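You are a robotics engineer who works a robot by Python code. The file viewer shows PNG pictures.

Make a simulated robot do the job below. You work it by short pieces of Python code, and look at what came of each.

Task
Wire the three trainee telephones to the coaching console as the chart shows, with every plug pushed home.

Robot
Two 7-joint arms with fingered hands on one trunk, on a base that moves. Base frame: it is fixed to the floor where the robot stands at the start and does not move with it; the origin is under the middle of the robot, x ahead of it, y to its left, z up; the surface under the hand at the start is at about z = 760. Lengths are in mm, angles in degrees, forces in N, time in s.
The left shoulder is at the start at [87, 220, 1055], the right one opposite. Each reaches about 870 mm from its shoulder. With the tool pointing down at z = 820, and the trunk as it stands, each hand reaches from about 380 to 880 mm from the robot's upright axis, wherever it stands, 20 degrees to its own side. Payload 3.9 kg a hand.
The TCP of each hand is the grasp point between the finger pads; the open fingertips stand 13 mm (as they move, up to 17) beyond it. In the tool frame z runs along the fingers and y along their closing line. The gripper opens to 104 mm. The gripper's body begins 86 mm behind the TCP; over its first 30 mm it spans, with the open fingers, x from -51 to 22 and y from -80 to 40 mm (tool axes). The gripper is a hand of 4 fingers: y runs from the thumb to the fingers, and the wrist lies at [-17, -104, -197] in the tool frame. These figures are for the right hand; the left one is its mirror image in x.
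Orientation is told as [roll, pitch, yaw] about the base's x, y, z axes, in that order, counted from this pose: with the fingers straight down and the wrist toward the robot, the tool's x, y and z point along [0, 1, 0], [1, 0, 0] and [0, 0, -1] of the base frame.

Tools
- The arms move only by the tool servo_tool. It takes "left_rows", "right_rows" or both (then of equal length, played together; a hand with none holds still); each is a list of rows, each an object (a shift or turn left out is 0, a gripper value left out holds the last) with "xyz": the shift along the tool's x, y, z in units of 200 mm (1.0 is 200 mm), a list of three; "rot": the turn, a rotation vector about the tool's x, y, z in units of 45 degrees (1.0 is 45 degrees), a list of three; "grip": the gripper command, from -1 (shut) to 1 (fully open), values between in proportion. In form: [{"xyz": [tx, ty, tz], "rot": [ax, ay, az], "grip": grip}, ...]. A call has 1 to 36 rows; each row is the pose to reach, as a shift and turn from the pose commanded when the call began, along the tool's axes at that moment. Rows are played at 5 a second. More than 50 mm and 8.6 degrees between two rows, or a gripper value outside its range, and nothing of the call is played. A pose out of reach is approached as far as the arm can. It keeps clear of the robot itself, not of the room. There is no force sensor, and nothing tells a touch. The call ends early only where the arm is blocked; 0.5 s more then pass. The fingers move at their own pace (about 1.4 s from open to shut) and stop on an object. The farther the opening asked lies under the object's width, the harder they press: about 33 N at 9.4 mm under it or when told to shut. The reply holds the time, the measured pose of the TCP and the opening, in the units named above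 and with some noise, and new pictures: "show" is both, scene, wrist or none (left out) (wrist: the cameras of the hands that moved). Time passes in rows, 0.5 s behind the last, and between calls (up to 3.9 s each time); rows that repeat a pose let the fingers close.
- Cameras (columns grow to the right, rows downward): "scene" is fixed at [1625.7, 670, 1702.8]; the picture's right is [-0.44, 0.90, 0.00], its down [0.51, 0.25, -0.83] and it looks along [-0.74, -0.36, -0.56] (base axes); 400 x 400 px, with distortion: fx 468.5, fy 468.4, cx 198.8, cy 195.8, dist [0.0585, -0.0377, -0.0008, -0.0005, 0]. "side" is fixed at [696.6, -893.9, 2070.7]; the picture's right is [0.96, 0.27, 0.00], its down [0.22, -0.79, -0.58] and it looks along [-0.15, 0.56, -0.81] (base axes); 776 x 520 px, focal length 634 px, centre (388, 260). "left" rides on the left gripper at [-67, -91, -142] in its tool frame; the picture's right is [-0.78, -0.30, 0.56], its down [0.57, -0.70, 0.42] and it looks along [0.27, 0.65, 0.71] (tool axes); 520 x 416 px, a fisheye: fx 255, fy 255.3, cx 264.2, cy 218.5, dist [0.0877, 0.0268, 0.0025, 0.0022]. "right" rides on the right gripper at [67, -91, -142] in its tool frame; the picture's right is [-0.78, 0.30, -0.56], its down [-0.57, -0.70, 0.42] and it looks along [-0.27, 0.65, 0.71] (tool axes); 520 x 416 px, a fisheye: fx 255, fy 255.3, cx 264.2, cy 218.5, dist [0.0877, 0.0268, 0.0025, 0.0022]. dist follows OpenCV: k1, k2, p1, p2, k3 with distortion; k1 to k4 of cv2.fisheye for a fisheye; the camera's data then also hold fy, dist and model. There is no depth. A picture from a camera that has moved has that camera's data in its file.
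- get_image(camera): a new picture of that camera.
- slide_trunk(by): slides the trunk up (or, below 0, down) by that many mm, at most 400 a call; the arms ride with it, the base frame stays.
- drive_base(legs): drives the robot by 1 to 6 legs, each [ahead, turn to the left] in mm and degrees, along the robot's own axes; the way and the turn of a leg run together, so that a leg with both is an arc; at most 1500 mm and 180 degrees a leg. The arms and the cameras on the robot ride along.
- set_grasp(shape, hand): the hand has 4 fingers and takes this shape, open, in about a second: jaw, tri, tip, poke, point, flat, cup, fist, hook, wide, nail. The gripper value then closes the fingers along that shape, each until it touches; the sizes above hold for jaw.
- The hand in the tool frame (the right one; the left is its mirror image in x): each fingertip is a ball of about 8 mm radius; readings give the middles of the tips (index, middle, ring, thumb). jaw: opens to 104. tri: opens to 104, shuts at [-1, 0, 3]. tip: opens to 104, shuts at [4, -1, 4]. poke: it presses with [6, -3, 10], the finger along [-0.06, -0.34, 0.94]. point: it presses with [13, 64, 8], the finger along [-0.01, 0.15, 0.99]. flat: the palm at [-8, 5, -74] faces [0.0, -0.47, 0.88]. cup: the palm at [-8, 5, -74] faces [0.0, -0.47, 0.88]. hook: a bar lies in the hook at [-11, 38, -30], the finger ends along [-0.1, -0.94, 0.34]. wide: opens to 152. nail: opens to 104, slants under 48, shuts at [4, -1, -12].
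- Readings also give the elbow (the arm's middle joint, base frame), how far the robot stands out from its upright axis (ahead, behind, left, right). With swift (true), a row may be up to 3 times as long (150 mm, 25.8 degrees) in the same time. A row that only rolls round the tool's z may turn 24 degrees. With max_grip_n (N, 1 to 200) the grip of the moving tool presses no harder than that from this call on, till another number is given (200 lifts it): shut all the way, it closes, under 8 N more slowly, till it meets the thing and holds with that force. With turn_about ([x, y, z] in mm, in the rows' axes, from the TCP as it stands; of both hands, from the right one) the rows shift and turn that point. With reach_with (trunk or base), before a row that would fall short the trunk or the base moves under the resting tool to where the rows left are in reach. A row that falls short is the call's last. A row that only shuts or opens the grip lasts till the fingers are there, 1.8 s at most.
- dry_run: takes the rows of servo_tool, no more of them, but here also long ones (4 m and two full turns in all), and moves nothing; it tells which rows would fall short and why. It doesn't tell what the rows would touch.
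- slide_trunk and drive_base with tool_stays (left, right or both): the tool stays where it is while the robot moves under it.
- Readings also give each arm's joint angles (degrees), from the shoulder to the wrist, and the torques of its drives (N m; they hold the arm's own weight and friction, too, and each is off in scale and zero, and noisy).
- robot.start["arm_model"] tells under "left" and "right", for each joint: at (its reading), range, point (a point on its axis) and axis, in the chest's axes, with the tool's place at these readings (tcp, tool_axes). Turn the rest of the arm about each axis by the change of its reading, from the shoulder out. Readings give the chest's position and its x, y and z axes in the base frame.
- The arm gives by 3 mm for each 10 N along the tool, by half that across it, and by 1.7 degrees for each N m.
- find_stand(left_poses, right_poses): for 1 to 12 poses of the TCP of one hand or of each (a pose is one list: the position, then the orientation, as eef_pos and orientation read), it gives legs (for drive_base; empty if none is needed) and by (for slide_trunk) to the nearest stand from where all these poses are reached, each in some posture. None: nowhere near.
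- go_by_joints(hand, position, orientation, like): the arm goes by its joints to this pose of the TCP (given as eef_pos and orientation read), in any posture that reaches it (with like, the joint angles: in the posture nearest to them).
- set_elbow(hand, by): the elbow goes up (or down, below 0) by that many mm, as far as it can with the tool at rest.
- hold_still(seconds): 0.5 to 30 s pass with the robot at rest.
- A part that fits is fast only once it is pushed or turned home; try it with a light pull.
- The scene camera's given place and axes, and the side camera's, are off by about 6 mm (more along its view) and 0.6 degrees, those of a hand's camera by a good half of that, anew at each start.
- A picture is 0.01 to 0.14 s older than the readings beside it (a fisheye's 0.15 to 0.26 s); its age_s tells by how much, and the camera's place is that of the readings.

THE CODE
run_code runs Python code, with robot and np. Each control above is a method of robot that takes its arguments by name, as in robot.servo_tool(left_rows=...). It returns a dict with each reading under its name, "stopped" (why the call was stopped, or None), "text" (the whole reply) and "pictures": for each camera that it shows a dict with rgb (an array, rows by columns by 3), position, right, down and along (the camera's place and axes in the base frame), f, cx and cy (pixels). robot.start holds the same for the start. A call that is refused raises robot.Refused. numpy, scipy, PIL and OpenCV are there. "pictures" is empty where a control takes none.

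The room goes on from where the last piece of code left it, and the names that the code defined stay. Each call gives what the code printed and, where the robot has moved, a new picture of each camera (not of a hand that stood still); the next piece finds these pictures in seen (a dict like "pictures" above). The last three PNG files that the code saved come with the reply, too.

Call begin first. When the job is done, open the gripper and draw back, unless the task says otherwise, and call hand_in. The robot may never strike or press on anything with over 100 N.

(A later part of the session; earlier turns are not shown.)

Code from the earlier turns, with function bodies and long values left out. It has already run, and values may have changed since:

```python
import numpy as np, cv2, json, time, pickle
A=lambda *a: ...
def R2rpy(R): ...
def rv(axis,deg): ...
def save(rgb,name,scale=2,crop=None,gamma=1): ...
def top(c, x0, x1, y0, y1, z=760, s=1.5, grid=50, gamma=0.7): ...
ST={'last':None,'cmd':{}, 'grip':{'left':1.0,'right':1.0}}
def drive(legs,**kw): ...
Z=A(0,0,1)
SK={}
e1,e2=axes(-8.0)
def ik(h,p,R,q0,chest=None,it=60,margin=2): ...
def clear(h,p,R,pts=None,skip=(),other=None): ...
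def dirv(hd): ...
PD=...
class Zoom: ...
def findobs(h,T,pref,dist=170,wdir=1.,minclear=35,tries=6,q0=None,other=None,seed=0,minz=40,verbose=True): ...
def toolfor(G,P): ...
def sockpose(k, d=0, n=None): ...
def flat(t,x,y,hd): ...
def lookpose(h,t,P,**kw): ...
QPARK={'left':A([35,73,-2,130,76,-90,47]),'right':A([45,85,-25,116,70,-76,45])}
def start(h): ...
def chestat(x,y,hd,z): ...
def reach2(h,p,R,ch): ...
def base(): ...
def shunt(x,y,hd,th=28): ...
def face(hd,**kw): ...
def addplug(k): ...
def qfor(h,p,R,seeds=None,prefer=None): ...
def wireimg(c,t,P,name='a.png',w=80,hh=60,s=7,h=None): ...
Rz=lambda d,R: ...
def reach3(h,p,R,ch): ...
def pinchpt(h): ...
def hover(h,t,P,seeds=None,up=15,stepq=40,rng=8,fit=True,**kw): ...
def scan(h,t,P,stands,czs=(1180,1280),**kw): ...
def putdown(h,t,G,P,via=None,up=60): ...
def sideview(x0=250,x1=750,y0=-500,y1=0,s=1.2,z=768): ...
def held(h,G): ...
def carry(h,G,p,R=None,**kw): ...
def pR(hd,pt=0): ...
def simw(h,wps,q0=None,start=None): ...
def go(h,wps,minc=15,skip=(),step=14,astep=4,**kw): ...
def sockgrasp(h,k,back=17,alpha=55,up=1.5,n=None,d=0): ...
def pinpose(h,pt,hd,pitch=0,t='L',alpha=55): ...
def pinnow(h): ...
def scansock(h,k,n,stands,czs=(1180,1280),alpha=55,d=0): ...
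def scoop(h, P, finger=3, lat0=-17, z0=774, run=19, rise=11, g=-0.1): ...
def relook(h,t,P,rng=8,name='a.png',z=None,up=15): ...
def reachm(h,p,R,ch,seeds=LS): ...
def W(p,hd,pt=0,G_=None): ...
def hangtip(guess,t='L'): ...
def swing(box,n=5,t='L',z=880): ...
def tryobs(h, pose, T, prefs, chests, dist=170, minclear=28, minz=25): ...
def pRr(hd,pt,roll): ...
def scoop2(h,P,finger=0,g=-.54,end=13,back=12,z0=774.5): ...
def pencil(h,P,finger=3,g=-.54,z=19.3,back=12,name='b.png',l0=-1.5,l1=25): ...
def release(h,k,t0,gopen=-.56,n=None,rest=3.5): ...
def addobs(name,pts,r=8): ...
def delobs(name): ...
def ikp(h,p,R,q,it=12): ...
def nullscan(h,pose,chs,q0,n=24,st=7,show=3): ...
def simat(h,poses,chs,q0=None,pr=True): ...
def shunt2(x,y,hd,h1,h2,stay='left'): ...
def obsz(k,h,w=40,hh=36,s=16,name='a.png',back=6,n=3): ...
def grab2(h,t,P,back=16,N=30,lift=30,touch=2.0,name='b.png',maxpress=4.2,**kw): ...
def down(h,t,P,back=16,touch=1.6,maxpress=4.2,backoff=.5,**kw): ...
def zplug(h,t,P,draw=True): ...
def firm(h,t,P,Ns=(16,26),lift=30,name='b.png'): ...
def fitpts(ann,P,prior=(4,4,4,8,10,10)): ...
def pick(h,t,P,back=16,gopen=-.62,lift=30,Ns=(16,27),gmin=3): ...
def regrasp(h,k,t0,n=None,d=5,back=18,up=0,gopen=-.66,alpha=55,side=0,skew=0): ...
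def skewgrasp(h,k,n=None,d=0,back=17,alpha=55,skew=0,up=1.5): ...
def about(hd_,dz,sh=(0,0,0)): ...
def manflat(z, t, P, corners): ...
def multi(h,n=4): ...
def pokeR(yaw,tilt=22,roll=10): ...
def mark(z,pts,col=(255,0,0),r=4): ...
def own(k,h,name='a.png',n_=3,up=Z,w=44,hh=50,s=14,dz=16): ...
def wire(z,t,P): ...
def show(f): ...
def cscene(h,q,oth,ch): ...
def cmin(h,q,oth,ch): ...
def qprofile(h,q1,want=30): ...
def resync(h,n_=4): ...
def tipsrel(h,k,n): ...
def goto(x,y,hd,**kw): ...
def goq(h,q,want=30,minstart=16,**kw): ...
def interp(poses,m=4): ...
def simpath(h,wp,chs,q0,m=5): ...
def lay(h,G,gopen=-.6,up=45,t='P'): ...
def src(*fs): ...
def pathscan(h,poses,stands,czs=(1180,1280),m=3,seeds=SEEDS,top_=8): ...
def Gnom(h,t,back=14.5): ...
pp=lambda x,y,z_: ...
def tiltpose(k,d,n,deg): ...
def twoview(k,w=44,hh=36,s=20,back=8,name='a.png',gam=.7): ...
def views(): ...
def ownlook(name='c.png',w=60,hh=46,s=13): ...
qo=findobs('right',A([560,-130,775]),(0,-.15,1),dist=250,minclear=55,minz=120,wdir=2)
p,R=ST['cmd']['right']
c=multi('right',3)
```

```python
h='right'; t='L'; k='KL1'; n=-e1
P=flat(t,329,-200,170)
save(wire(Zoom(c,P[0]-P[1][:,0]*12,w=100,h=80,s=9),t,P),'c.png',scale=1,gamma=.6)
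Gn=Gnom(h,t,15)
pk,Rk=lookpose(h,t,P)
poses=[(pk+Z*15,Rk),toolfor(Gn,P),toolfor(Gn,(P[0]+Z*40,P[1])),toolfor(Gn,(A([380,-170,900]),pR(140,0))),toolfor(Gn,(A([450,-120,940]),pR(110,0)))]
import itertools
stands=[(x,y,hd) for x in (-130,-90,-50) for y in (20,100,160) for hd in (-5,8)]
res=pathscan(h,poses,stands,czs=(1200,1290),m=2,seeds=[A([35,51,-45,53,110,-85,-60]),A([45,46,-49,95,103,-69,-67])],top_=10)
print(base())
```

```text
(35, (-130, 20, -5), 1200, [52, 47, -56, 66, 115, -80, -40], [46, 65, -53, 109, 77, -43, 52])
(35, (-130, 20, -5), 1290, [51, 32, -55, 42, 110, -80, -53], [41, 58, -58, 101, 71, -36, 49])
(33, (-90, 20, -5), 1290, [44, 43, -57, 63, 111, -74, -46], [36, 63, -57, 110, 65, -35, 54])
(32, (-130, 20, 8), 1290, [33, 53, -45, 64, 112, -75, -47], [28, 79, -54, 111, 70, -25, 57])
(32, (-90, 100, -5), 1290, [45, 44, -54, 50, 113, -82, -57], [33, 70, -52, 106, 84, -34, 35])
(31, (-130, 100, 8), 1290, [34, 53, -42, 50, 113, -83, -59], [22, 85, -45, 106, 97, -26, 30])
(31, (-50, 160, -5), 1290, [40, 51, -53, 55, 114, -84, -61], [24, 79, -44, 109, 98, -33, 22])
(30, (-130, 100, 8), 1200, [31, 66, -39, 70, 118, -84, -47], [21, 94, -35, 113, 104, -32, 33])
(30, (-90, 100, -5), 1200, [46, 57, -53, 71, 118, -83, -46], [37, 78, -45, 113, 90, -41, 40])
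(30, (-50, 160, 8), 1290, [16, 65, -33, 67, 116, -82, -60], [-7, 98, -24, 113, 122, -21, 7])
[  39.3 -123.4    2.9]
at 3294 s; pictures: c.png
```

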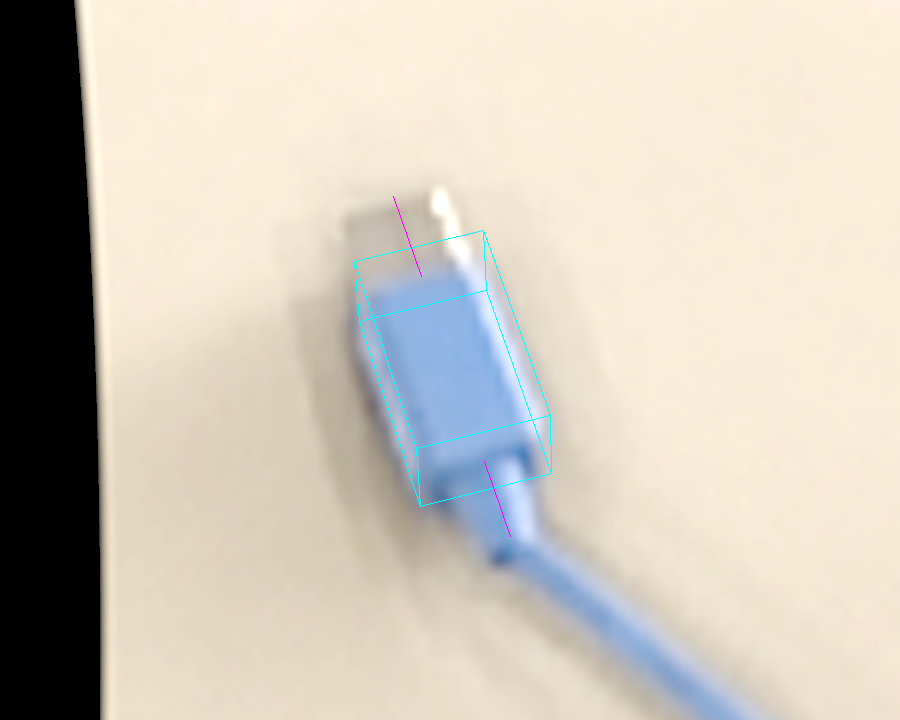

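```python
posesI=[toolfor(Gn,sockpose(k,70,n)),toolfor(Gn,sockpose(k,0,n))]
standsI=[(x,y,hd) for x in (0,40) for y in (-120,-60,0,60) for hd in (5,16,27)]
resI=pathscan(h,posesI,standsI,czs=(1283,),m=1,seeds=[A([49,9,-94,73,-26,-74,57])],top_=24)
print(posesI[1][0], R2rpy(posesI[1][1]))
```

```text
(17, (0, -120, 27), 1283, [50, 6, -89, 63, -26, -66, 55], [48, -3, -96, 44, -29, -59, 68])
(17, (0, -60, 16), 1283, [46, 4, -89, 67, -32, -61, 52], [46, -3, -97, 49, -36, -56, 65])
(17, (0, -60, 27), 1283, [41, 16, -84, 78, -34, -68, 51], [43, 11, -93, 62, -35, -64, 64])
(17, (0, 0, 5), 1283, [43, 3, -90, 71, -38, -55, 48], [44, -2, -98, 54, -42, -51, 63])
(17, (0, 0, 16), 1283, [40, 15, -86, 81, -38, -62, 48], [42, 10, -95, 66, -40, -59, 63])
(17, (0, 0, 27), 1283, [35, 26, -82, 90, -38, -68, 49], [38, 22, -92, 75, -40, -66, 63])
(17, (0, 60, 5), 1283, [39, 15, -88, 83, -41, -55, 46], [41, 10, -97, 68, -45, -53, 62])
(17, (0, 60, 16), 1283, [35, 26, -85, 92, -41, -62, 48], [39, 21, -94, 77, -44, -60, 63])
(17, (0, 60, 27), 1283, [30, 36, -81, 99, -43, -67, 50], [34, 32, -92, 86, -44, -67, 64])
(17, (40, -120, 27), 1283, [47, 3, -88, 66, -29, -70, 53], [45, -4, -96, 47, -31, -64, 65])
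(17, (40, -60, 16), 1283, [42, 2, -89, 70, -35, -65, 49], [42, -3, -97, 54, -38, -61, 63])
(17, (40, -60, 27), 1283, [38, 14, -84, 80, -37, -71, 49], [40, 9, -93, 65, -37, -68, 62])
(17, (40, 0, 5), 1283, [38, 3, -90, 75, -41, -59, 45], [40, -2, -98, 59, -44, -56, 60])
(17, (40, 0, 16), 1283, [36, 13, -87, 84, -41, -66, 46], [38, 9, -96, 69, -42, -64, 60])
(17, (40, 0, 27), 1283, [31, 23, -82, 92, -42, -71, 47], [35, 20, -92, 78, -42, -70, 61])
(17, (40, 60, 5), 1283, [34, 14, -89, 87, -44, -59, 43], [38, 10, -98, 73, -47, -57, 59])
(17, (40, 60, 16), 1283, [31, 24, -85, 95, -45, -65, 45], [35, 20, -95, 81, -46, -65, 60])
(17, (40, 60, 27), 1283, [25, 33, -81, 101, -47, -70, 47], [31, 30, -92, 88, -46, -71, 62])
(6, (40, -60, 5), 1283, [44, -9, -93, 60, -36, -58, 49], [42, -17, -101, 39, -40, -52, 65])
(4, (0, -60, 5), 1283, [50, -9, -94, 55, -32, -54, 53], [47, -19, -103, 31, -38, -46, 70])
(2, (40, -120, 16), 1283, [53, -10, -96, 53, -24, -63, 57], [48, -21, -106, 28, -27, -54, 70])
[488.93 259.99 814.57] [-53.76 -14.19  74.7 ]
at 3294 s; pictures: none, as the robot has not moved
```

```python
keep=ST['last']
for st in [(40,-95,27),(30,-60,16),(30,-20,10),(20,20,5),(30,30,16)]:
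    r=dict(keep); r['right_joint angles']=[43,3,-93,65,-37,-62,60]; ST['last']=r
    try:
        ch=chestat(*st,1283); r['chest position']=[st[0],st[1],1283]; r['chest axes']=rv(Z,st[2]).T.tolist()
        pw=toolfor(Gn,sockpose(k,20,n))
        q,e,m,pts=ik(h,*pw,r['right_joint angles'],it=60)
        print(st,'worker',int(e),int(m),np.round(q))
        findobs('left',SK[k]+Z*15,(.7,-.3,.6),dist=200,minclear=28,minz=25,q0=A([71,13,-103,45,51,-83,57]),other=(*pw,pts),wdir=1.3)
    finally: ST['last']=keep
```

```text
(40, -95, 27) worker 0 26 [ 40.   4. -88.  60. -37. -66.  58.]
obs left cost 0.1 q [  71.    0. -102.   24.   63.  -88.   70.] cam [637. 190. 946.] d 210 dir [ 0.68 -0.33  0.65] pix [373. 345.] {'chart': (48, 'hand0'), 'plugKL2': (43, 'hand7'), 'other': (38, 'hand5/hand1')}
(30, -60, 16) worker 0 21 [ 41.  -1. -92.  58. -39. -60.  57.]
obs left cost 0.0 q [ 69.  14. -99.  35.  59. -92.  58.] cam [637. 197. 934.] d 200 dir [ 0.72 -0.31  0.62] pix [442. 345.] {'chart': (48, 'hand5'), 'phoneA': (49, 'hand18'), 'phoneB': (49, 'hand18')}
(30, -20, 10) worker 0 23 [ 38.   1. -92.  62. -44. -57.  55.]
obs left cost 0.0 q [ 69.  18. -99.  38.  66. -97.  51.] cam [641. 195. 934.] d 204 dir [ 0.73 -0.32  0.61] pix [455. 307.] {'chart': (48, 'fore'), 'phoneA': (49, 'hand14')}
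(20, 20, 5) worker 0 26 [ 37.   4. -91.  66. -46. -53.  54.]
obs left cost 0.0 q [ 67.  17. -96.  33.  67. -97.  44.] cam [642. 194. 931.] d 203 dir [ 0.73 -0.32  0.6 ] pix [455. 296.] {'chart': (48, 'fore'), 'phoneA': (35, 'hand14'), 'hsA': (48, 'hand19'), 'phoneB': (47, 'hand18')}
(30, 30, 16) worker 0 38 [ 32.  16. -87.  78. -48. -61.  53.]
obs left cost 0.0 q [ 69.   4. -98.  32.  59. -97.  60.] cam [636. 198. 933.] d 199 dir [ 0.72 -0.31  0.62] pix [451. 345.] {'chart': (48, 'fore'), 'phoneA': (48, 'hand18'), 'phoneB': (48, 'hand18')}
at 3294 s; pictures: none, as the robot has not moved
```

```python
p,R=ST['cmd']['right']
go('right',[(p+Z*110,R)],step=25)
goq('right',QPARK['right'])
goto(-125,10,8)
print(ST['last']['chest position'])
```

```text
sim right err 0 margin 40 [ 51.  52. -43. 102. 108. -75. -58.] {}
right t 3295.4 pos [ 567.1 -161.9 1058.5] rpy [ -3.1  -7.8 110.3] gap 19.4 err [ 1.01 -0.61 -1.44] [-0.02  0.14  0.07] 
   q [ 47.5  47.6 -37.  101.6 103.7 -79.2 -56.7] elbow [ 347.9 -503.8 1190.4] stopped None
goq guard start 148 goal 327 worst 148 z 1060/1246 min 1060
goq vias 0 clear 30
right t 3300.6 pos [ 652.5 -420.5 1246.3] rpy [-0.2 -3.8  0.2] gap 19.4 err [0.79 0.3  0.78] [ 0.09  0.02 -0.09] 
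   q [ 43.5  83.4 -22.8 115.9  68.9 -77.3  44.8] elbow [ 251.9 -606.8 1304.8] stopped None
right clear {}
base [37.0, -128.2, -39.7] None
base [-126.8, 12.2, -39.8] None
base [-128.3, 10.9, 8.9] None
[-128.3   10.9    8.9]
[-125.5, 9.4, 1293.5]
at 3308 s; pictures: scene, right, left, side
```

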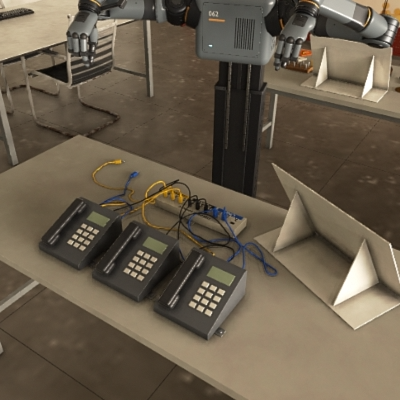

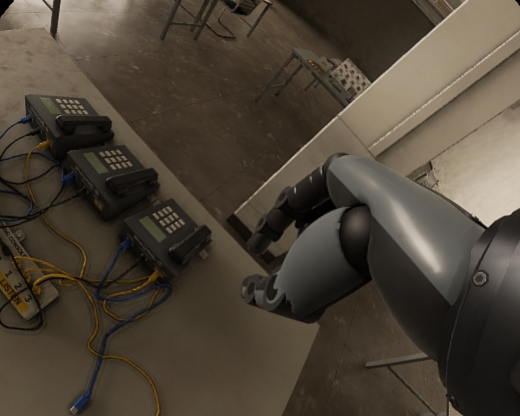

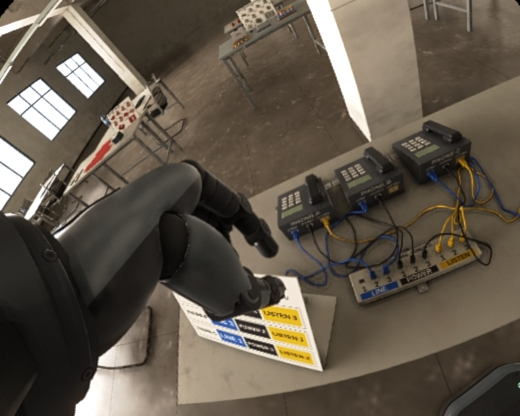

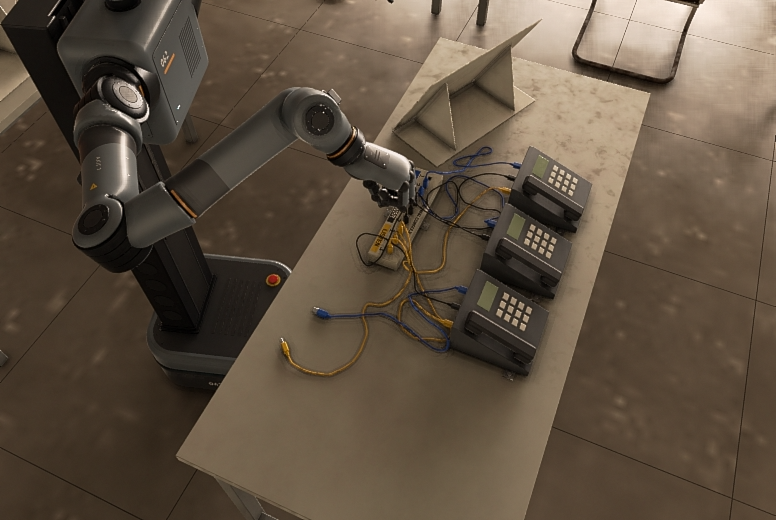

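```python
P=flat(t,330,-200,170)
pk,Rk=lookpose(h,t,P)
goq(h,qfor(h,pk+Z*110,Rk,seeds=[A([33,53,-45,64,112,-75,-47])]))
go(h,[(pk+Z*14,Rk)],grip=-.58)
c=multi(h,3); z=Zoom(c,P[0]-P[1][:,0]*12,w=100,h=80,s=9.5)
save(np.hstack([z.im,wire(z,t,P)]),'c.png',scale=1,gamma=.65)
d=PD[t]; print(d,[z.px(P[0]+P[1]@A([a_,b_,d['H']/2])).round() for a_,b_ in [(0,d['W']/2-.4),(-d['L'],d['W']/2-.4),(-d['L'],-d['W']/2+.4),(0,-d['W']/2+.4)]])
```

```text
qfor [ 31.  66. -41.  84. 117. -75. -36.] margin 40
goq guard start 327 goal 129 worst 129 z 1247/917 min 917
goq vias 0 clear 30
right t 3313.2 pos [ 391.4 -212.7  913.4] rpy [34.4  7.2 65.5] gap 19.4 err [ 0.61 -0.76  0.12] [-0.14  0.03 -0.19] 
   q [ 28.7  64.4 -37.6  83.2 114.2 -76.4 -35.7] elbow [ 144.4 -419.2 1188.8] stopped None
right clear {}
sim right err 0 margin 39 [ 30.  53. -43.  67. 111. -74. -46.] {}
right t 3315.1 pos [ 393.  -210.4  821.5] rpy [34.4  7.2 65.6] gap 23.8 err [1.75 0.86 0.36] [-0.12  0.02 -0.09] 
   q [ 30.3  52.8 -42.4  66.4 110.  -74.5 -45.9] elbow [ 161.4 -377.8 1148.6] stopped None
{'L': 26, 'W': 15, 'H': 11.5, 'nl': 12, 'nw': 11.7, 'nh': 8, 'rnd': False} [array([339., 411.]), array([583., 440.]), array([608., 310.]), array([367., 285.])]
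at 3316 s; pictures: scene, right, side, c.png
```

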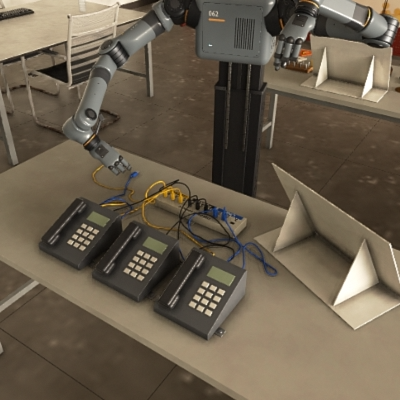

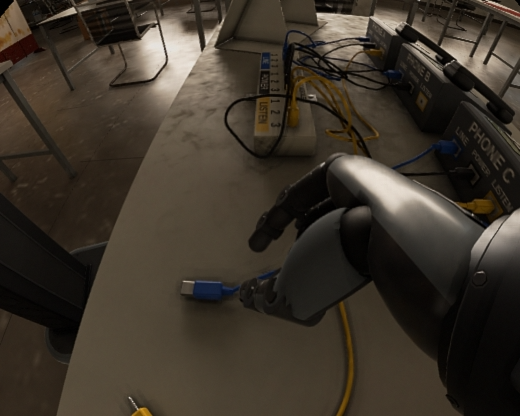

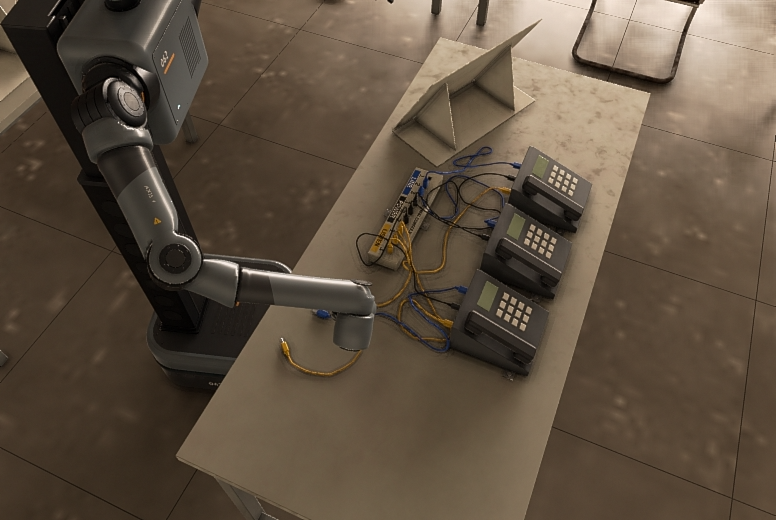

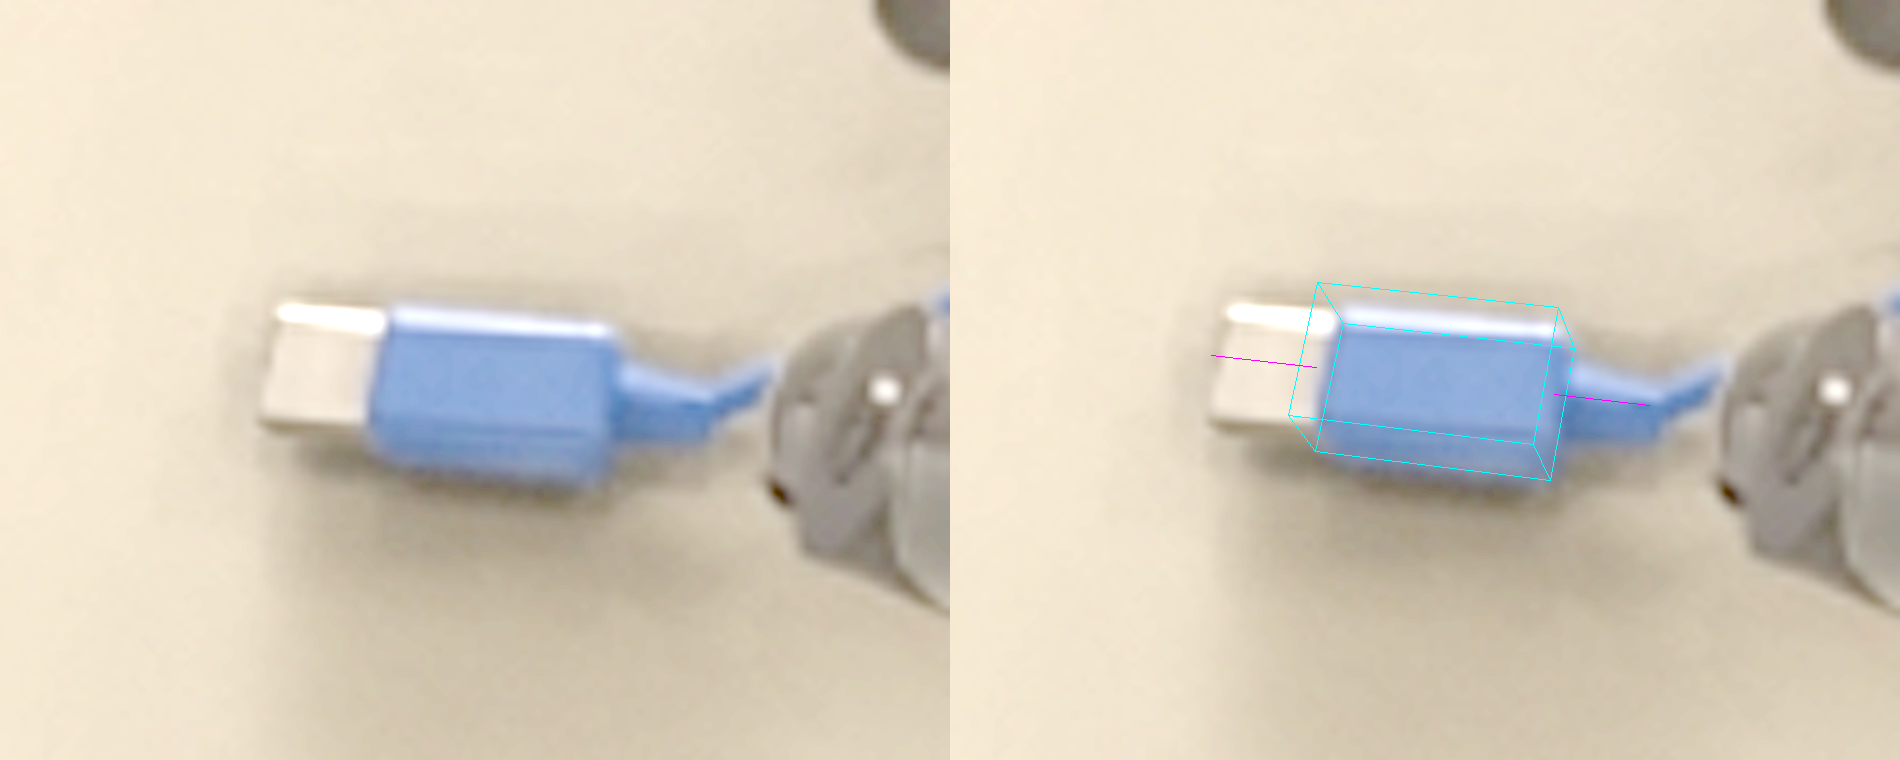

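```python
P=manflat(z,t,P,[(366,424),(598,443),(617,322),(389,303)])
save(wire(z,t,P),'c.png',scale=1,gamma=.65)
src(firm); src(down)
G=pick(h,t,P,back=15,gopen=-.58,Ns=(16,24),gmin=5)
```

```text
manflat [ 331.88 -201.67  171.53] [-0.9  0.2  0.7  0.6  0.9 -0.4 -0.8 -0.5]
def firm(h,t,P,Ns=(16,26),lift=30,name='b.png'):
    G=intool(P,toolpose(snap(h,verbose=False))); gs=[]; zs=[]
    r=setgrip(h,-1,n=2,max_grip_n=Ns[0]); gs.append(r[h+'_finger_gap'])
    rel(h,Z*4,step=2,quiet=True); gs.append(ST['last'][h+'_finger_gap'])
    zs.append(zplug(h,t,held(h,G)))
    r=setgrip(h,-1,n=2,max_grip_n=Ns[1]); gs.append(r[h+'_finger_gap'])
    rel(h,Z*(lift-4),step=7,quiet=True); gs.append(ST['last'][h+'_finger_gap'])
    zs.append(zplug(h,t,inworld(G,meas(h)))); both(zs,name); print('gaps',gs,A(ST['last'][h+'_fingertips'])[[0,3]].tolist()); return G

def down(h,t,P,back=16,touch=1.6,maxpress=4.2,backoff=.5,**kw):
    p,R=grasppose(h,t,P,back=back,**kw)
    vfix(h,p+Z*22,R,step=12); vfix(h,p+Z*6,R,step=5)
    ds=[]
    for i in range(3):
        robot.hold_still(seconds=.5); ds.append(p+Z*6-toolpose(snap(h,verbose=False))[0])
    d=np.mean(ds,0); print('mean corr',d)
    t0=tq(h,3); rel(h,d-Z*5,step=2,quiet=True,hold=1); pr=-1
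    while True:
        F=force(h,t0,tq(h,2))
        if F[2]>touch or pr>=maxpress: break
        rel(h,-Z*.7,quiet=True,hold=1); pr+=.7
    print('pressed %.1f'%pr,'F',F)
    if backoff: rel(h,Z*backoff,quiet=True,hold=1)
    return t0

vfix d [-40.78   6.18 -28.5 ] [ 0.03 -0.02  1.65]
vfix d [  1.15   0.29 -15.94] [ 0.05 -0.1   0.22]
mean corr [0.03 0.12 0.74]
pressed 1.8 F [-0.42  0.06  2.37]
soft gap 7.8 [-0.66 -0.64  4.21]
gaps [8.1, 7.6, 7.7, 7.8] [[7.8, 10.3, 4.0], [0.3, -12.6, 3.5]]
at 3338 s; pictures: scene, right, side, c.png, a.png, b.png
```

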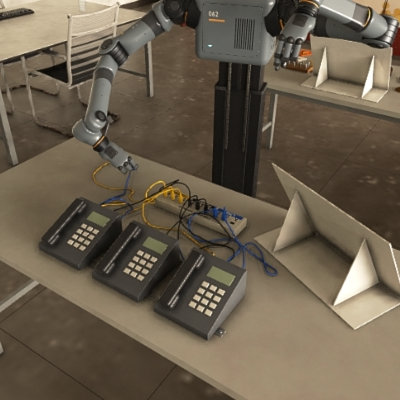

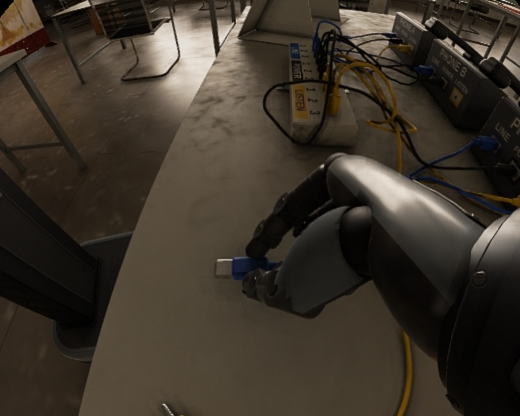

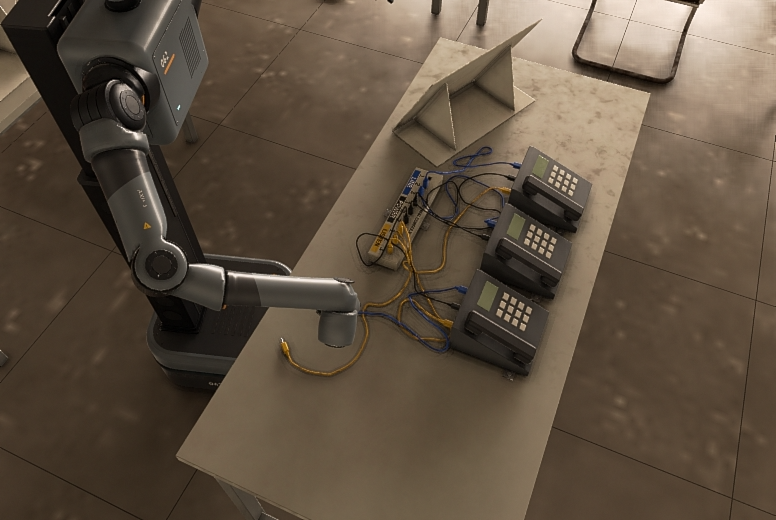

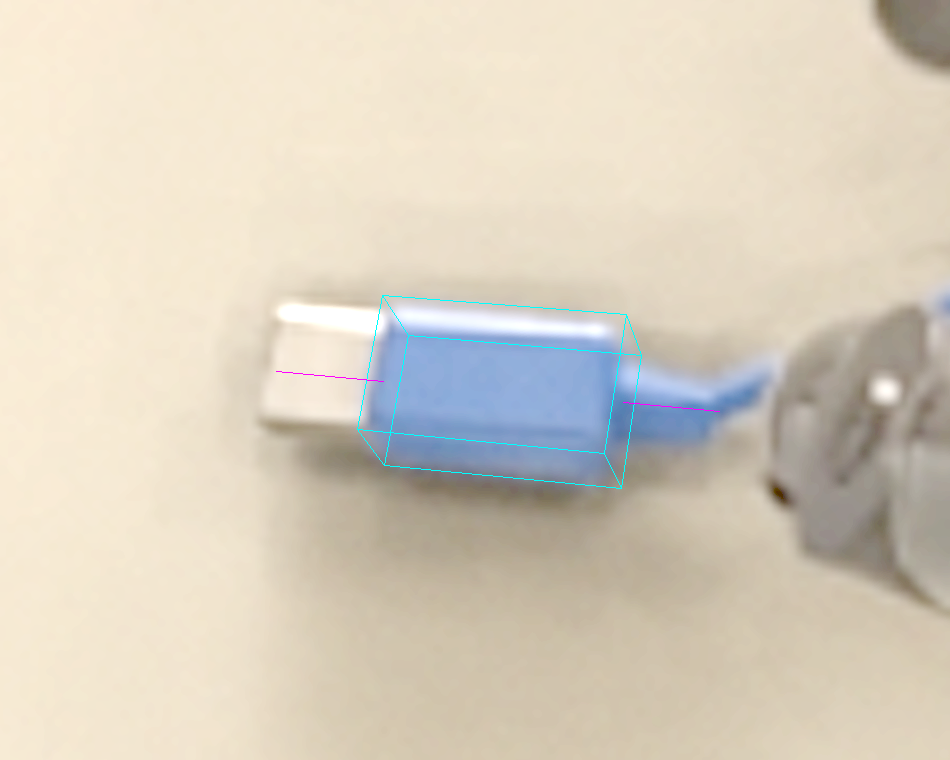

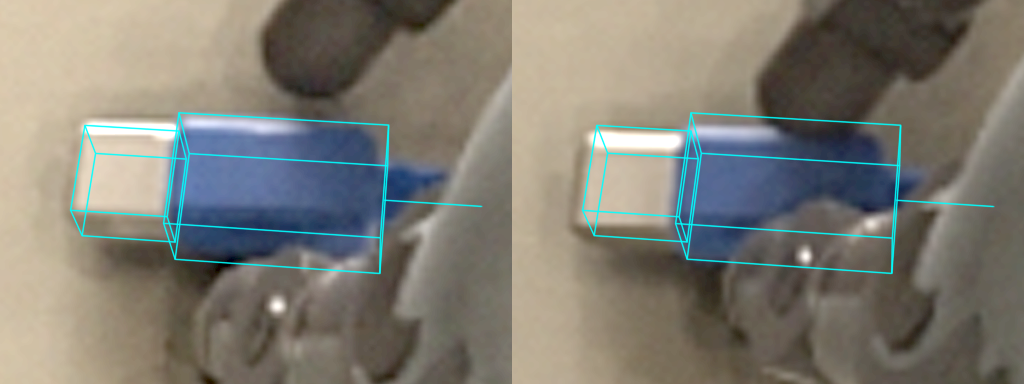

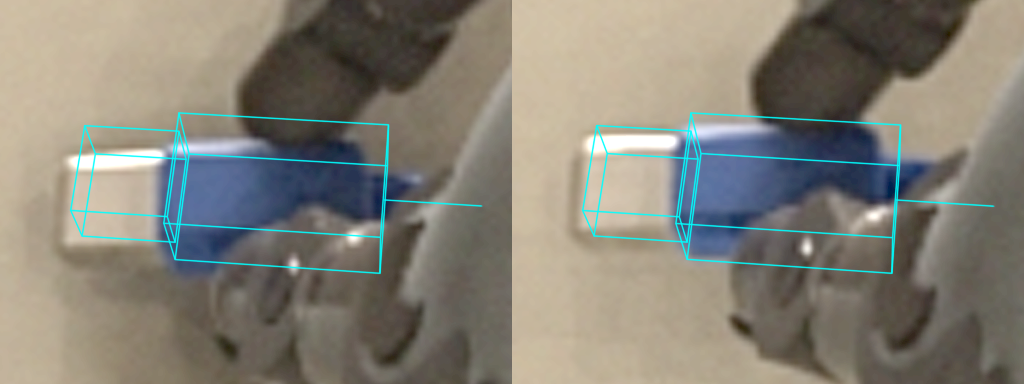

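```python
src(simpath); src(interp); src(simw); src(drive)
go(h,[W((350,-195,860),168,0),W((400,-175,910),145,0)],step=10,astep=3)
print(ST['last']['right_finger_gap'])
pI,RI=toolfor(G,sockpose(k,60,n)); print(pI,RI,pI+RI@A([-17,-104,-197]))
views()
```

```text
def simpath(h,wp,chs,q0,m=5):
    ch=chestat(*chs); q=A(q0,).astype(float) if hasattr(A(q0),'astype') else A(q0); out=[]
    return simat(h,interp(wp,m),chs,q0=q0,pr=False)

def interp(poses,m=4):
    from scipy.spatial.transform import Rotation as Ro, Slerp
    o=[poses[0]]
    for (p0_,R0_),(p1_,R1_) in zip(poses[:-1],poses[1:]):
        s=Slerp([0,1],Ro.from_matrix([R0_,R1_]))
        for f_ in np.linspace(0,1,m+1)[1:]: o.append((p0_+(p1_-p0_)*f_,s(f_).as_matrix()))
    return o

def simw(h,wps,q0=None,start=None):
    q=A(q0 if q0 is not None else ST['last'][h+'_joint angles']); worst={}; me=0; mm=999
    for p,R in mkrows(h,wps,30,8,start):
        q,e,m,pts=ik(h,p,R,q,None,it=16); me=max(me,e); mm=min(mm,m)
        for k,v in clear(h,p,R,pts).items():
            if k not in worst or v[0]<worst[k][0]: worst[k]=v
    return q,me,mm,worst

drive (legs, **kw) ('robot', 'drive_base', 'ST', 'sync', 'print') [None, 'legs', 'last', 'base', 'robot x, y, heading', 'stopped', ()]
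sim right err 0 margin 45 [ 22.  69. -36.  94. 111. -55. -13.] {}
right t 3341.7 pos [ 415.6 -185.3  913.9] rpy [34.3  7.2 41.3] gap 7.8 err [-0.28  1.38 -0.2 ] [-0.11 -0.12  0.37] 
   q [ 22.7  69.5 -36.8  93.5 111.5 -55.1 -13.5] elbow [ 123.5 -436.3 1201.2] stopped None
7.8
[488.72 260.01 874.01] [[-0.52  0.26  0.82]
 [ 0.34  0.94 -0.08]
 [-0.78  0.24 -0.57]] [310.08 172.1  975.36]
at 3342 s; pictures: scene, right, side, a.png, b.png
```

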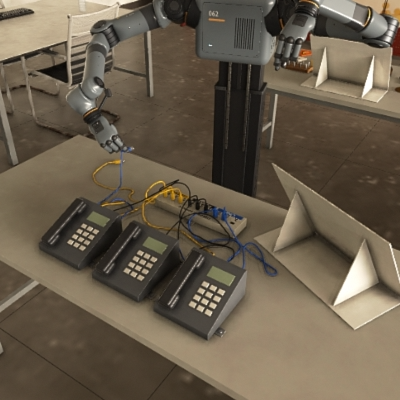

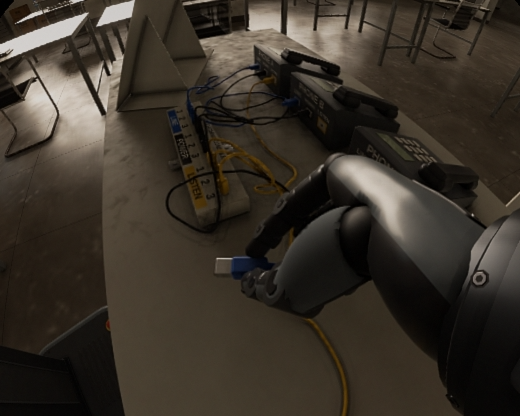

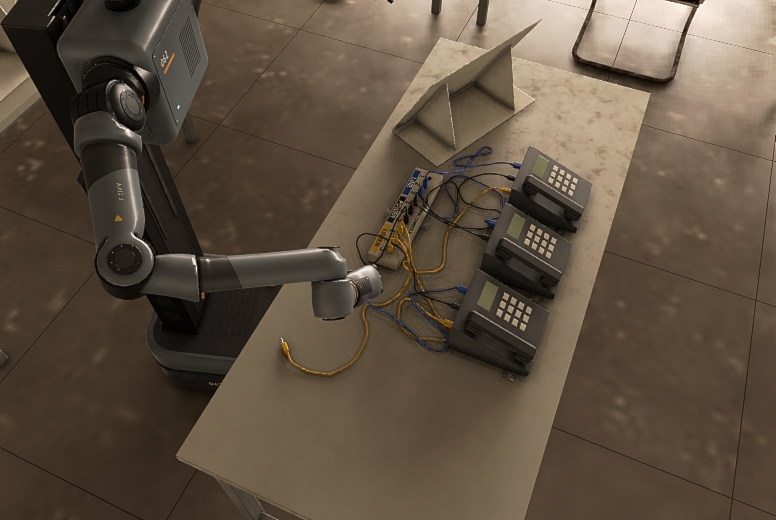

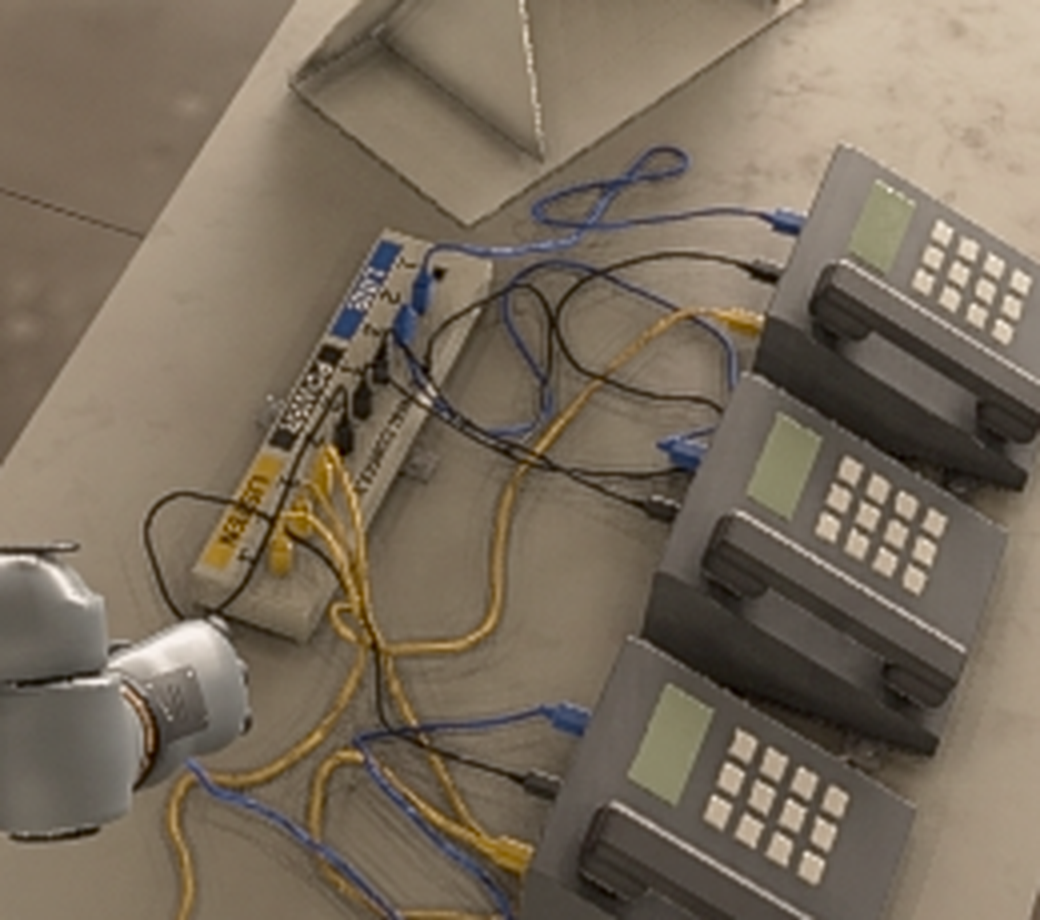

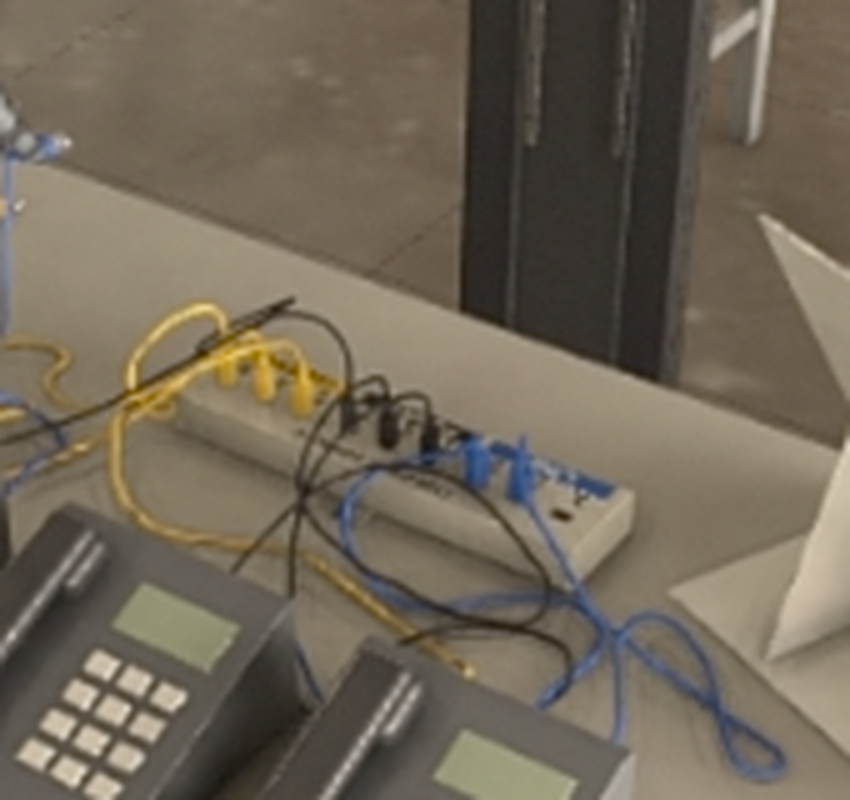

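```python
go(h,[W((420,-160,970),110,0)],step=10,astep=3)
print(ST['last']['right_finger_gap'])
def trycarry(wps,chs,q0):
    keep=ST['last']
    try:
        r=dict(keep); r['chest position']=[chs[0],chs[1],chs[3]]; r['chest axes']=rv(Z,chs[2]).T.tolist(); ST['last']=r
        q=A(q0,).astype(float); 
        for i,(p_,R_) in enumerate(interp(wps,5)):
            q,e,m,pts=ik(h,p_,R_,q,None,it=25); cl=clear(h,p_,R_,pts,skip=())
            if i%1==0: print(i,int(e),int(m),np.round(q).astype(int),np.round(pts[3]).astype(int),{k_:v for k_,v in cl.items() if v[0]<30 and k_!='other'})
    finally: ST['last']=keep
b=base(); fw=dirv(b[2])*160
p,R=ST['cmd'][h]
wps=[(p+fw,R),W((560,-40,990),120,-30),W((550,80,980),150,-65),toolfor(G,(A([530,190,940]),sockpose(k,0,n)[1])),toolfor(G,sockpose(k,80,n))]
trycarry(wps,(b[0]+fw[0],b[1]+fw[1],b[2],1293),ST['last'][h+'_joint angles'])
```

```text
sim right err 0 margin 24 [ 13.  88. -38. 120.  77. -25.  52.] {}
right t 3344.6 pos [ 427.  -179.3  974.5] rpy [34.6  7.4  6.2] gap 7.8 err [ 0.69 -0.62  0.4 ] [0.12 0.19 0.23] 
   q [ 14.7  88.5 -40.7 119.3  78.  -24.4  51.7] elbow [  75.4 -474.3 1278.3] stopped None
7.8
0 0 24 [ 13  88 -39 119  78 -25  52] [ 230 -448 1274] {}
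1 0 21 [ 14  86 -39 123  63 -30  61] [ 233 -446 1263] {}
2 0 18 [ 15  82 -38 126  52 -38  65] [ 239 -441 1247] {}
3 0 15 [ 17  78 -39 128  44 -47  66] [ 249 -434 1228] {}
4 0 13 [ 20  73 -41 130  38 -55  66] [ 263 -422 1209] {}
5 0 12 [ 24  68 -45 131  32 -64  65] [ 279 -406 1192] {}
6 0 13 [ 27  63 -49 131  24 -68  61] [ 293 -388 1174] {}
7 0 14 [ 29  58 -54 130  16 -70  56] [ 306 -369 1158] {}
8 0 15 [ 32  53 -59 128   9 -72  52] [ 318 -348 1145] {}
9 0 17 [ 34  48 -63 126   3 -74  46] [ 329 -327 1135] {}
10 0 20 [ 36  44 -67 123  -3 -74  41] [ 338 -306 1126] {}
11 0 23 [ 35  40 -70 120 -10 -72  39] [ 335 -292 1113] {}
12 0 27 [ 35  37 -73 117 -17 -69  37] [ 331 -279 1102] {}
13 0 31 [ 34  34 -75 113 -24 -66  35] [ 327 -266 1092] {}
14 0 35 [ 34  31 -77 109 -30 -62  34] [ 325 -254 1084] {}
15 0 39 [ 34  29 -79 104 -36 -59  34] [ 323 -241 1078] {}
16 0 43 [ 32  25 -80 100 -38 -58  34] [ 315 -227 1068] {}
17 0 44 [ 32  22 -80  97 -40 -58  35] [ 309 -213 1060] {'cordB3': (25, 'hand5')}
18 0 41 [ 31  18 -81  93 -42 -58  37] [ 303 -198 1054] {'cordB3': (19, 'hand5')}
19 0 38 [ 31  15 -82  88 -44 -58  38] [ 297 -183 1049] {'cordB3': (13, 'hand5')}
20 0 35 [ 30  12 -83  84 -46 -58  40] [ 293 -168 1046] {'plugKL3': (28, 'hand5'), 'plugKL2': (23, 'hand5'), 'cordB3': (10, 'hand5')}
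at 3345 s; pictures: scene, right, side
```

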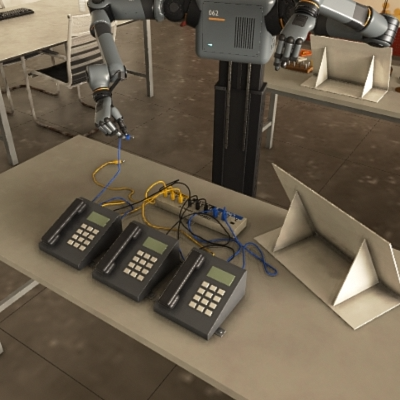

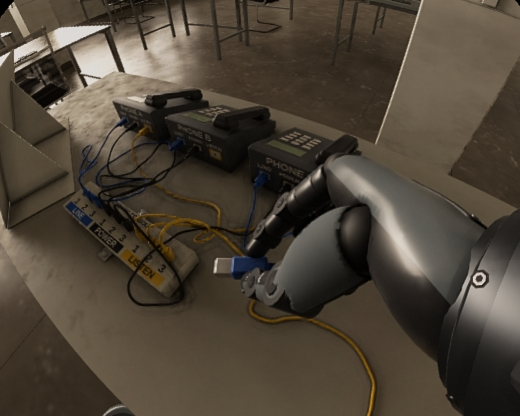

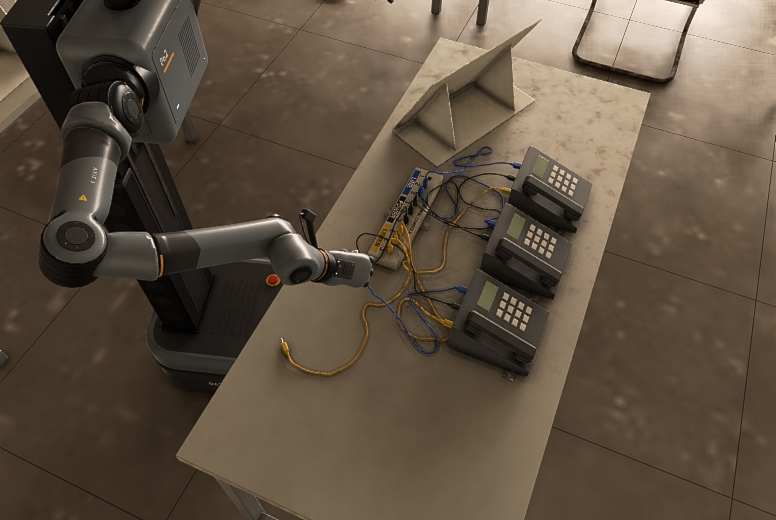

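```python
wps=[(p,R),W((520,-90,990),110,-10),W((560,-20,990),120,-35),W((560,70,980),150,-65)]
trycarry(wps,(b[0],b[1],b[2],1293),ST['last'][h+'_joint angles'])
```

```text
0 0 24 [ 13  88 -39 119  78 -25  52] [  72 -473 1274] {}
1 0 26 [ 17  83 -38 117  72 -31  55] [  85 -466 1251] {}
2 0 29 [ 20  78 -39 115  68 -36  56] [ 100 -455 1232] {}
3 0 32 [ 25  73 -40 112  64 -41  57] [ 118 -443 1218] {}
4 0 35 [ 29  69 -42 109  61 -44  58] [ 136 -428 1207] {}
5 0 39 [ 34  65 -44 105  59 -48  58] [ 156 -412 1201] {}
6 0 40 [ 37  62 -47 104  54 -50  58] [ 170 -399 1199] {}
7 0 41 [ 41  60 -50 102  50 -53  58] [ 184 -385 1198] {}
8 0 43 [ 45  57 -53 101  46 -56  58] [ 199 -370 1198] {}
9 0 45 [ 48  54 -56  98  42 -58  57] [ 212 -353 1201] {}
10 0 48 [ 52  51 -60  96  39 -60  56] [ 225 -336 1204] {}
11 0 48 [ 54  49 -63  96  34 -58  54] [ 231 -326 1205] {}
12 0 48 [ 55  48 -67  96  29 -57  52] [ 237 -316 1204] {}
13 0 49 [ 57  46 -70  95  25 -56  49] [ 242 -304 1204] {}
14 0 50 [ 58  43 -73  94  20 -54  46] [ 246 -293 1203] {}
15 0 51 [ 59  41 -75  92  16 -52  43] [ 250 -281 1201] {}
at 3345 s; pictures: none, as the robot has not moved
```

```python
go(h,wps[1:3],step=10,astep=3)
views(); c,Pn,zw=ownlook()
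```

```text
sim right err 0 margin 26 [ 51.  51. -60.  96.  38. -60.  57.] {}
right t 3349.5 pos [ 566.1  -30.7 1005.2] rpy [ 0.6 -1.9 14.2] gap 7.8 err [-0.4   1.47  0.53] [-0.05  0.11 -0.17] 
   q [ 52.3  51.4 -60.2  96.6  39.2 -60.   57.1] elbow [ 227.9 -339.6 1203.2] stopped None
gap 7.8
at 3350 s; pictures: scene, right, side, a.png, b.png, c.png
```

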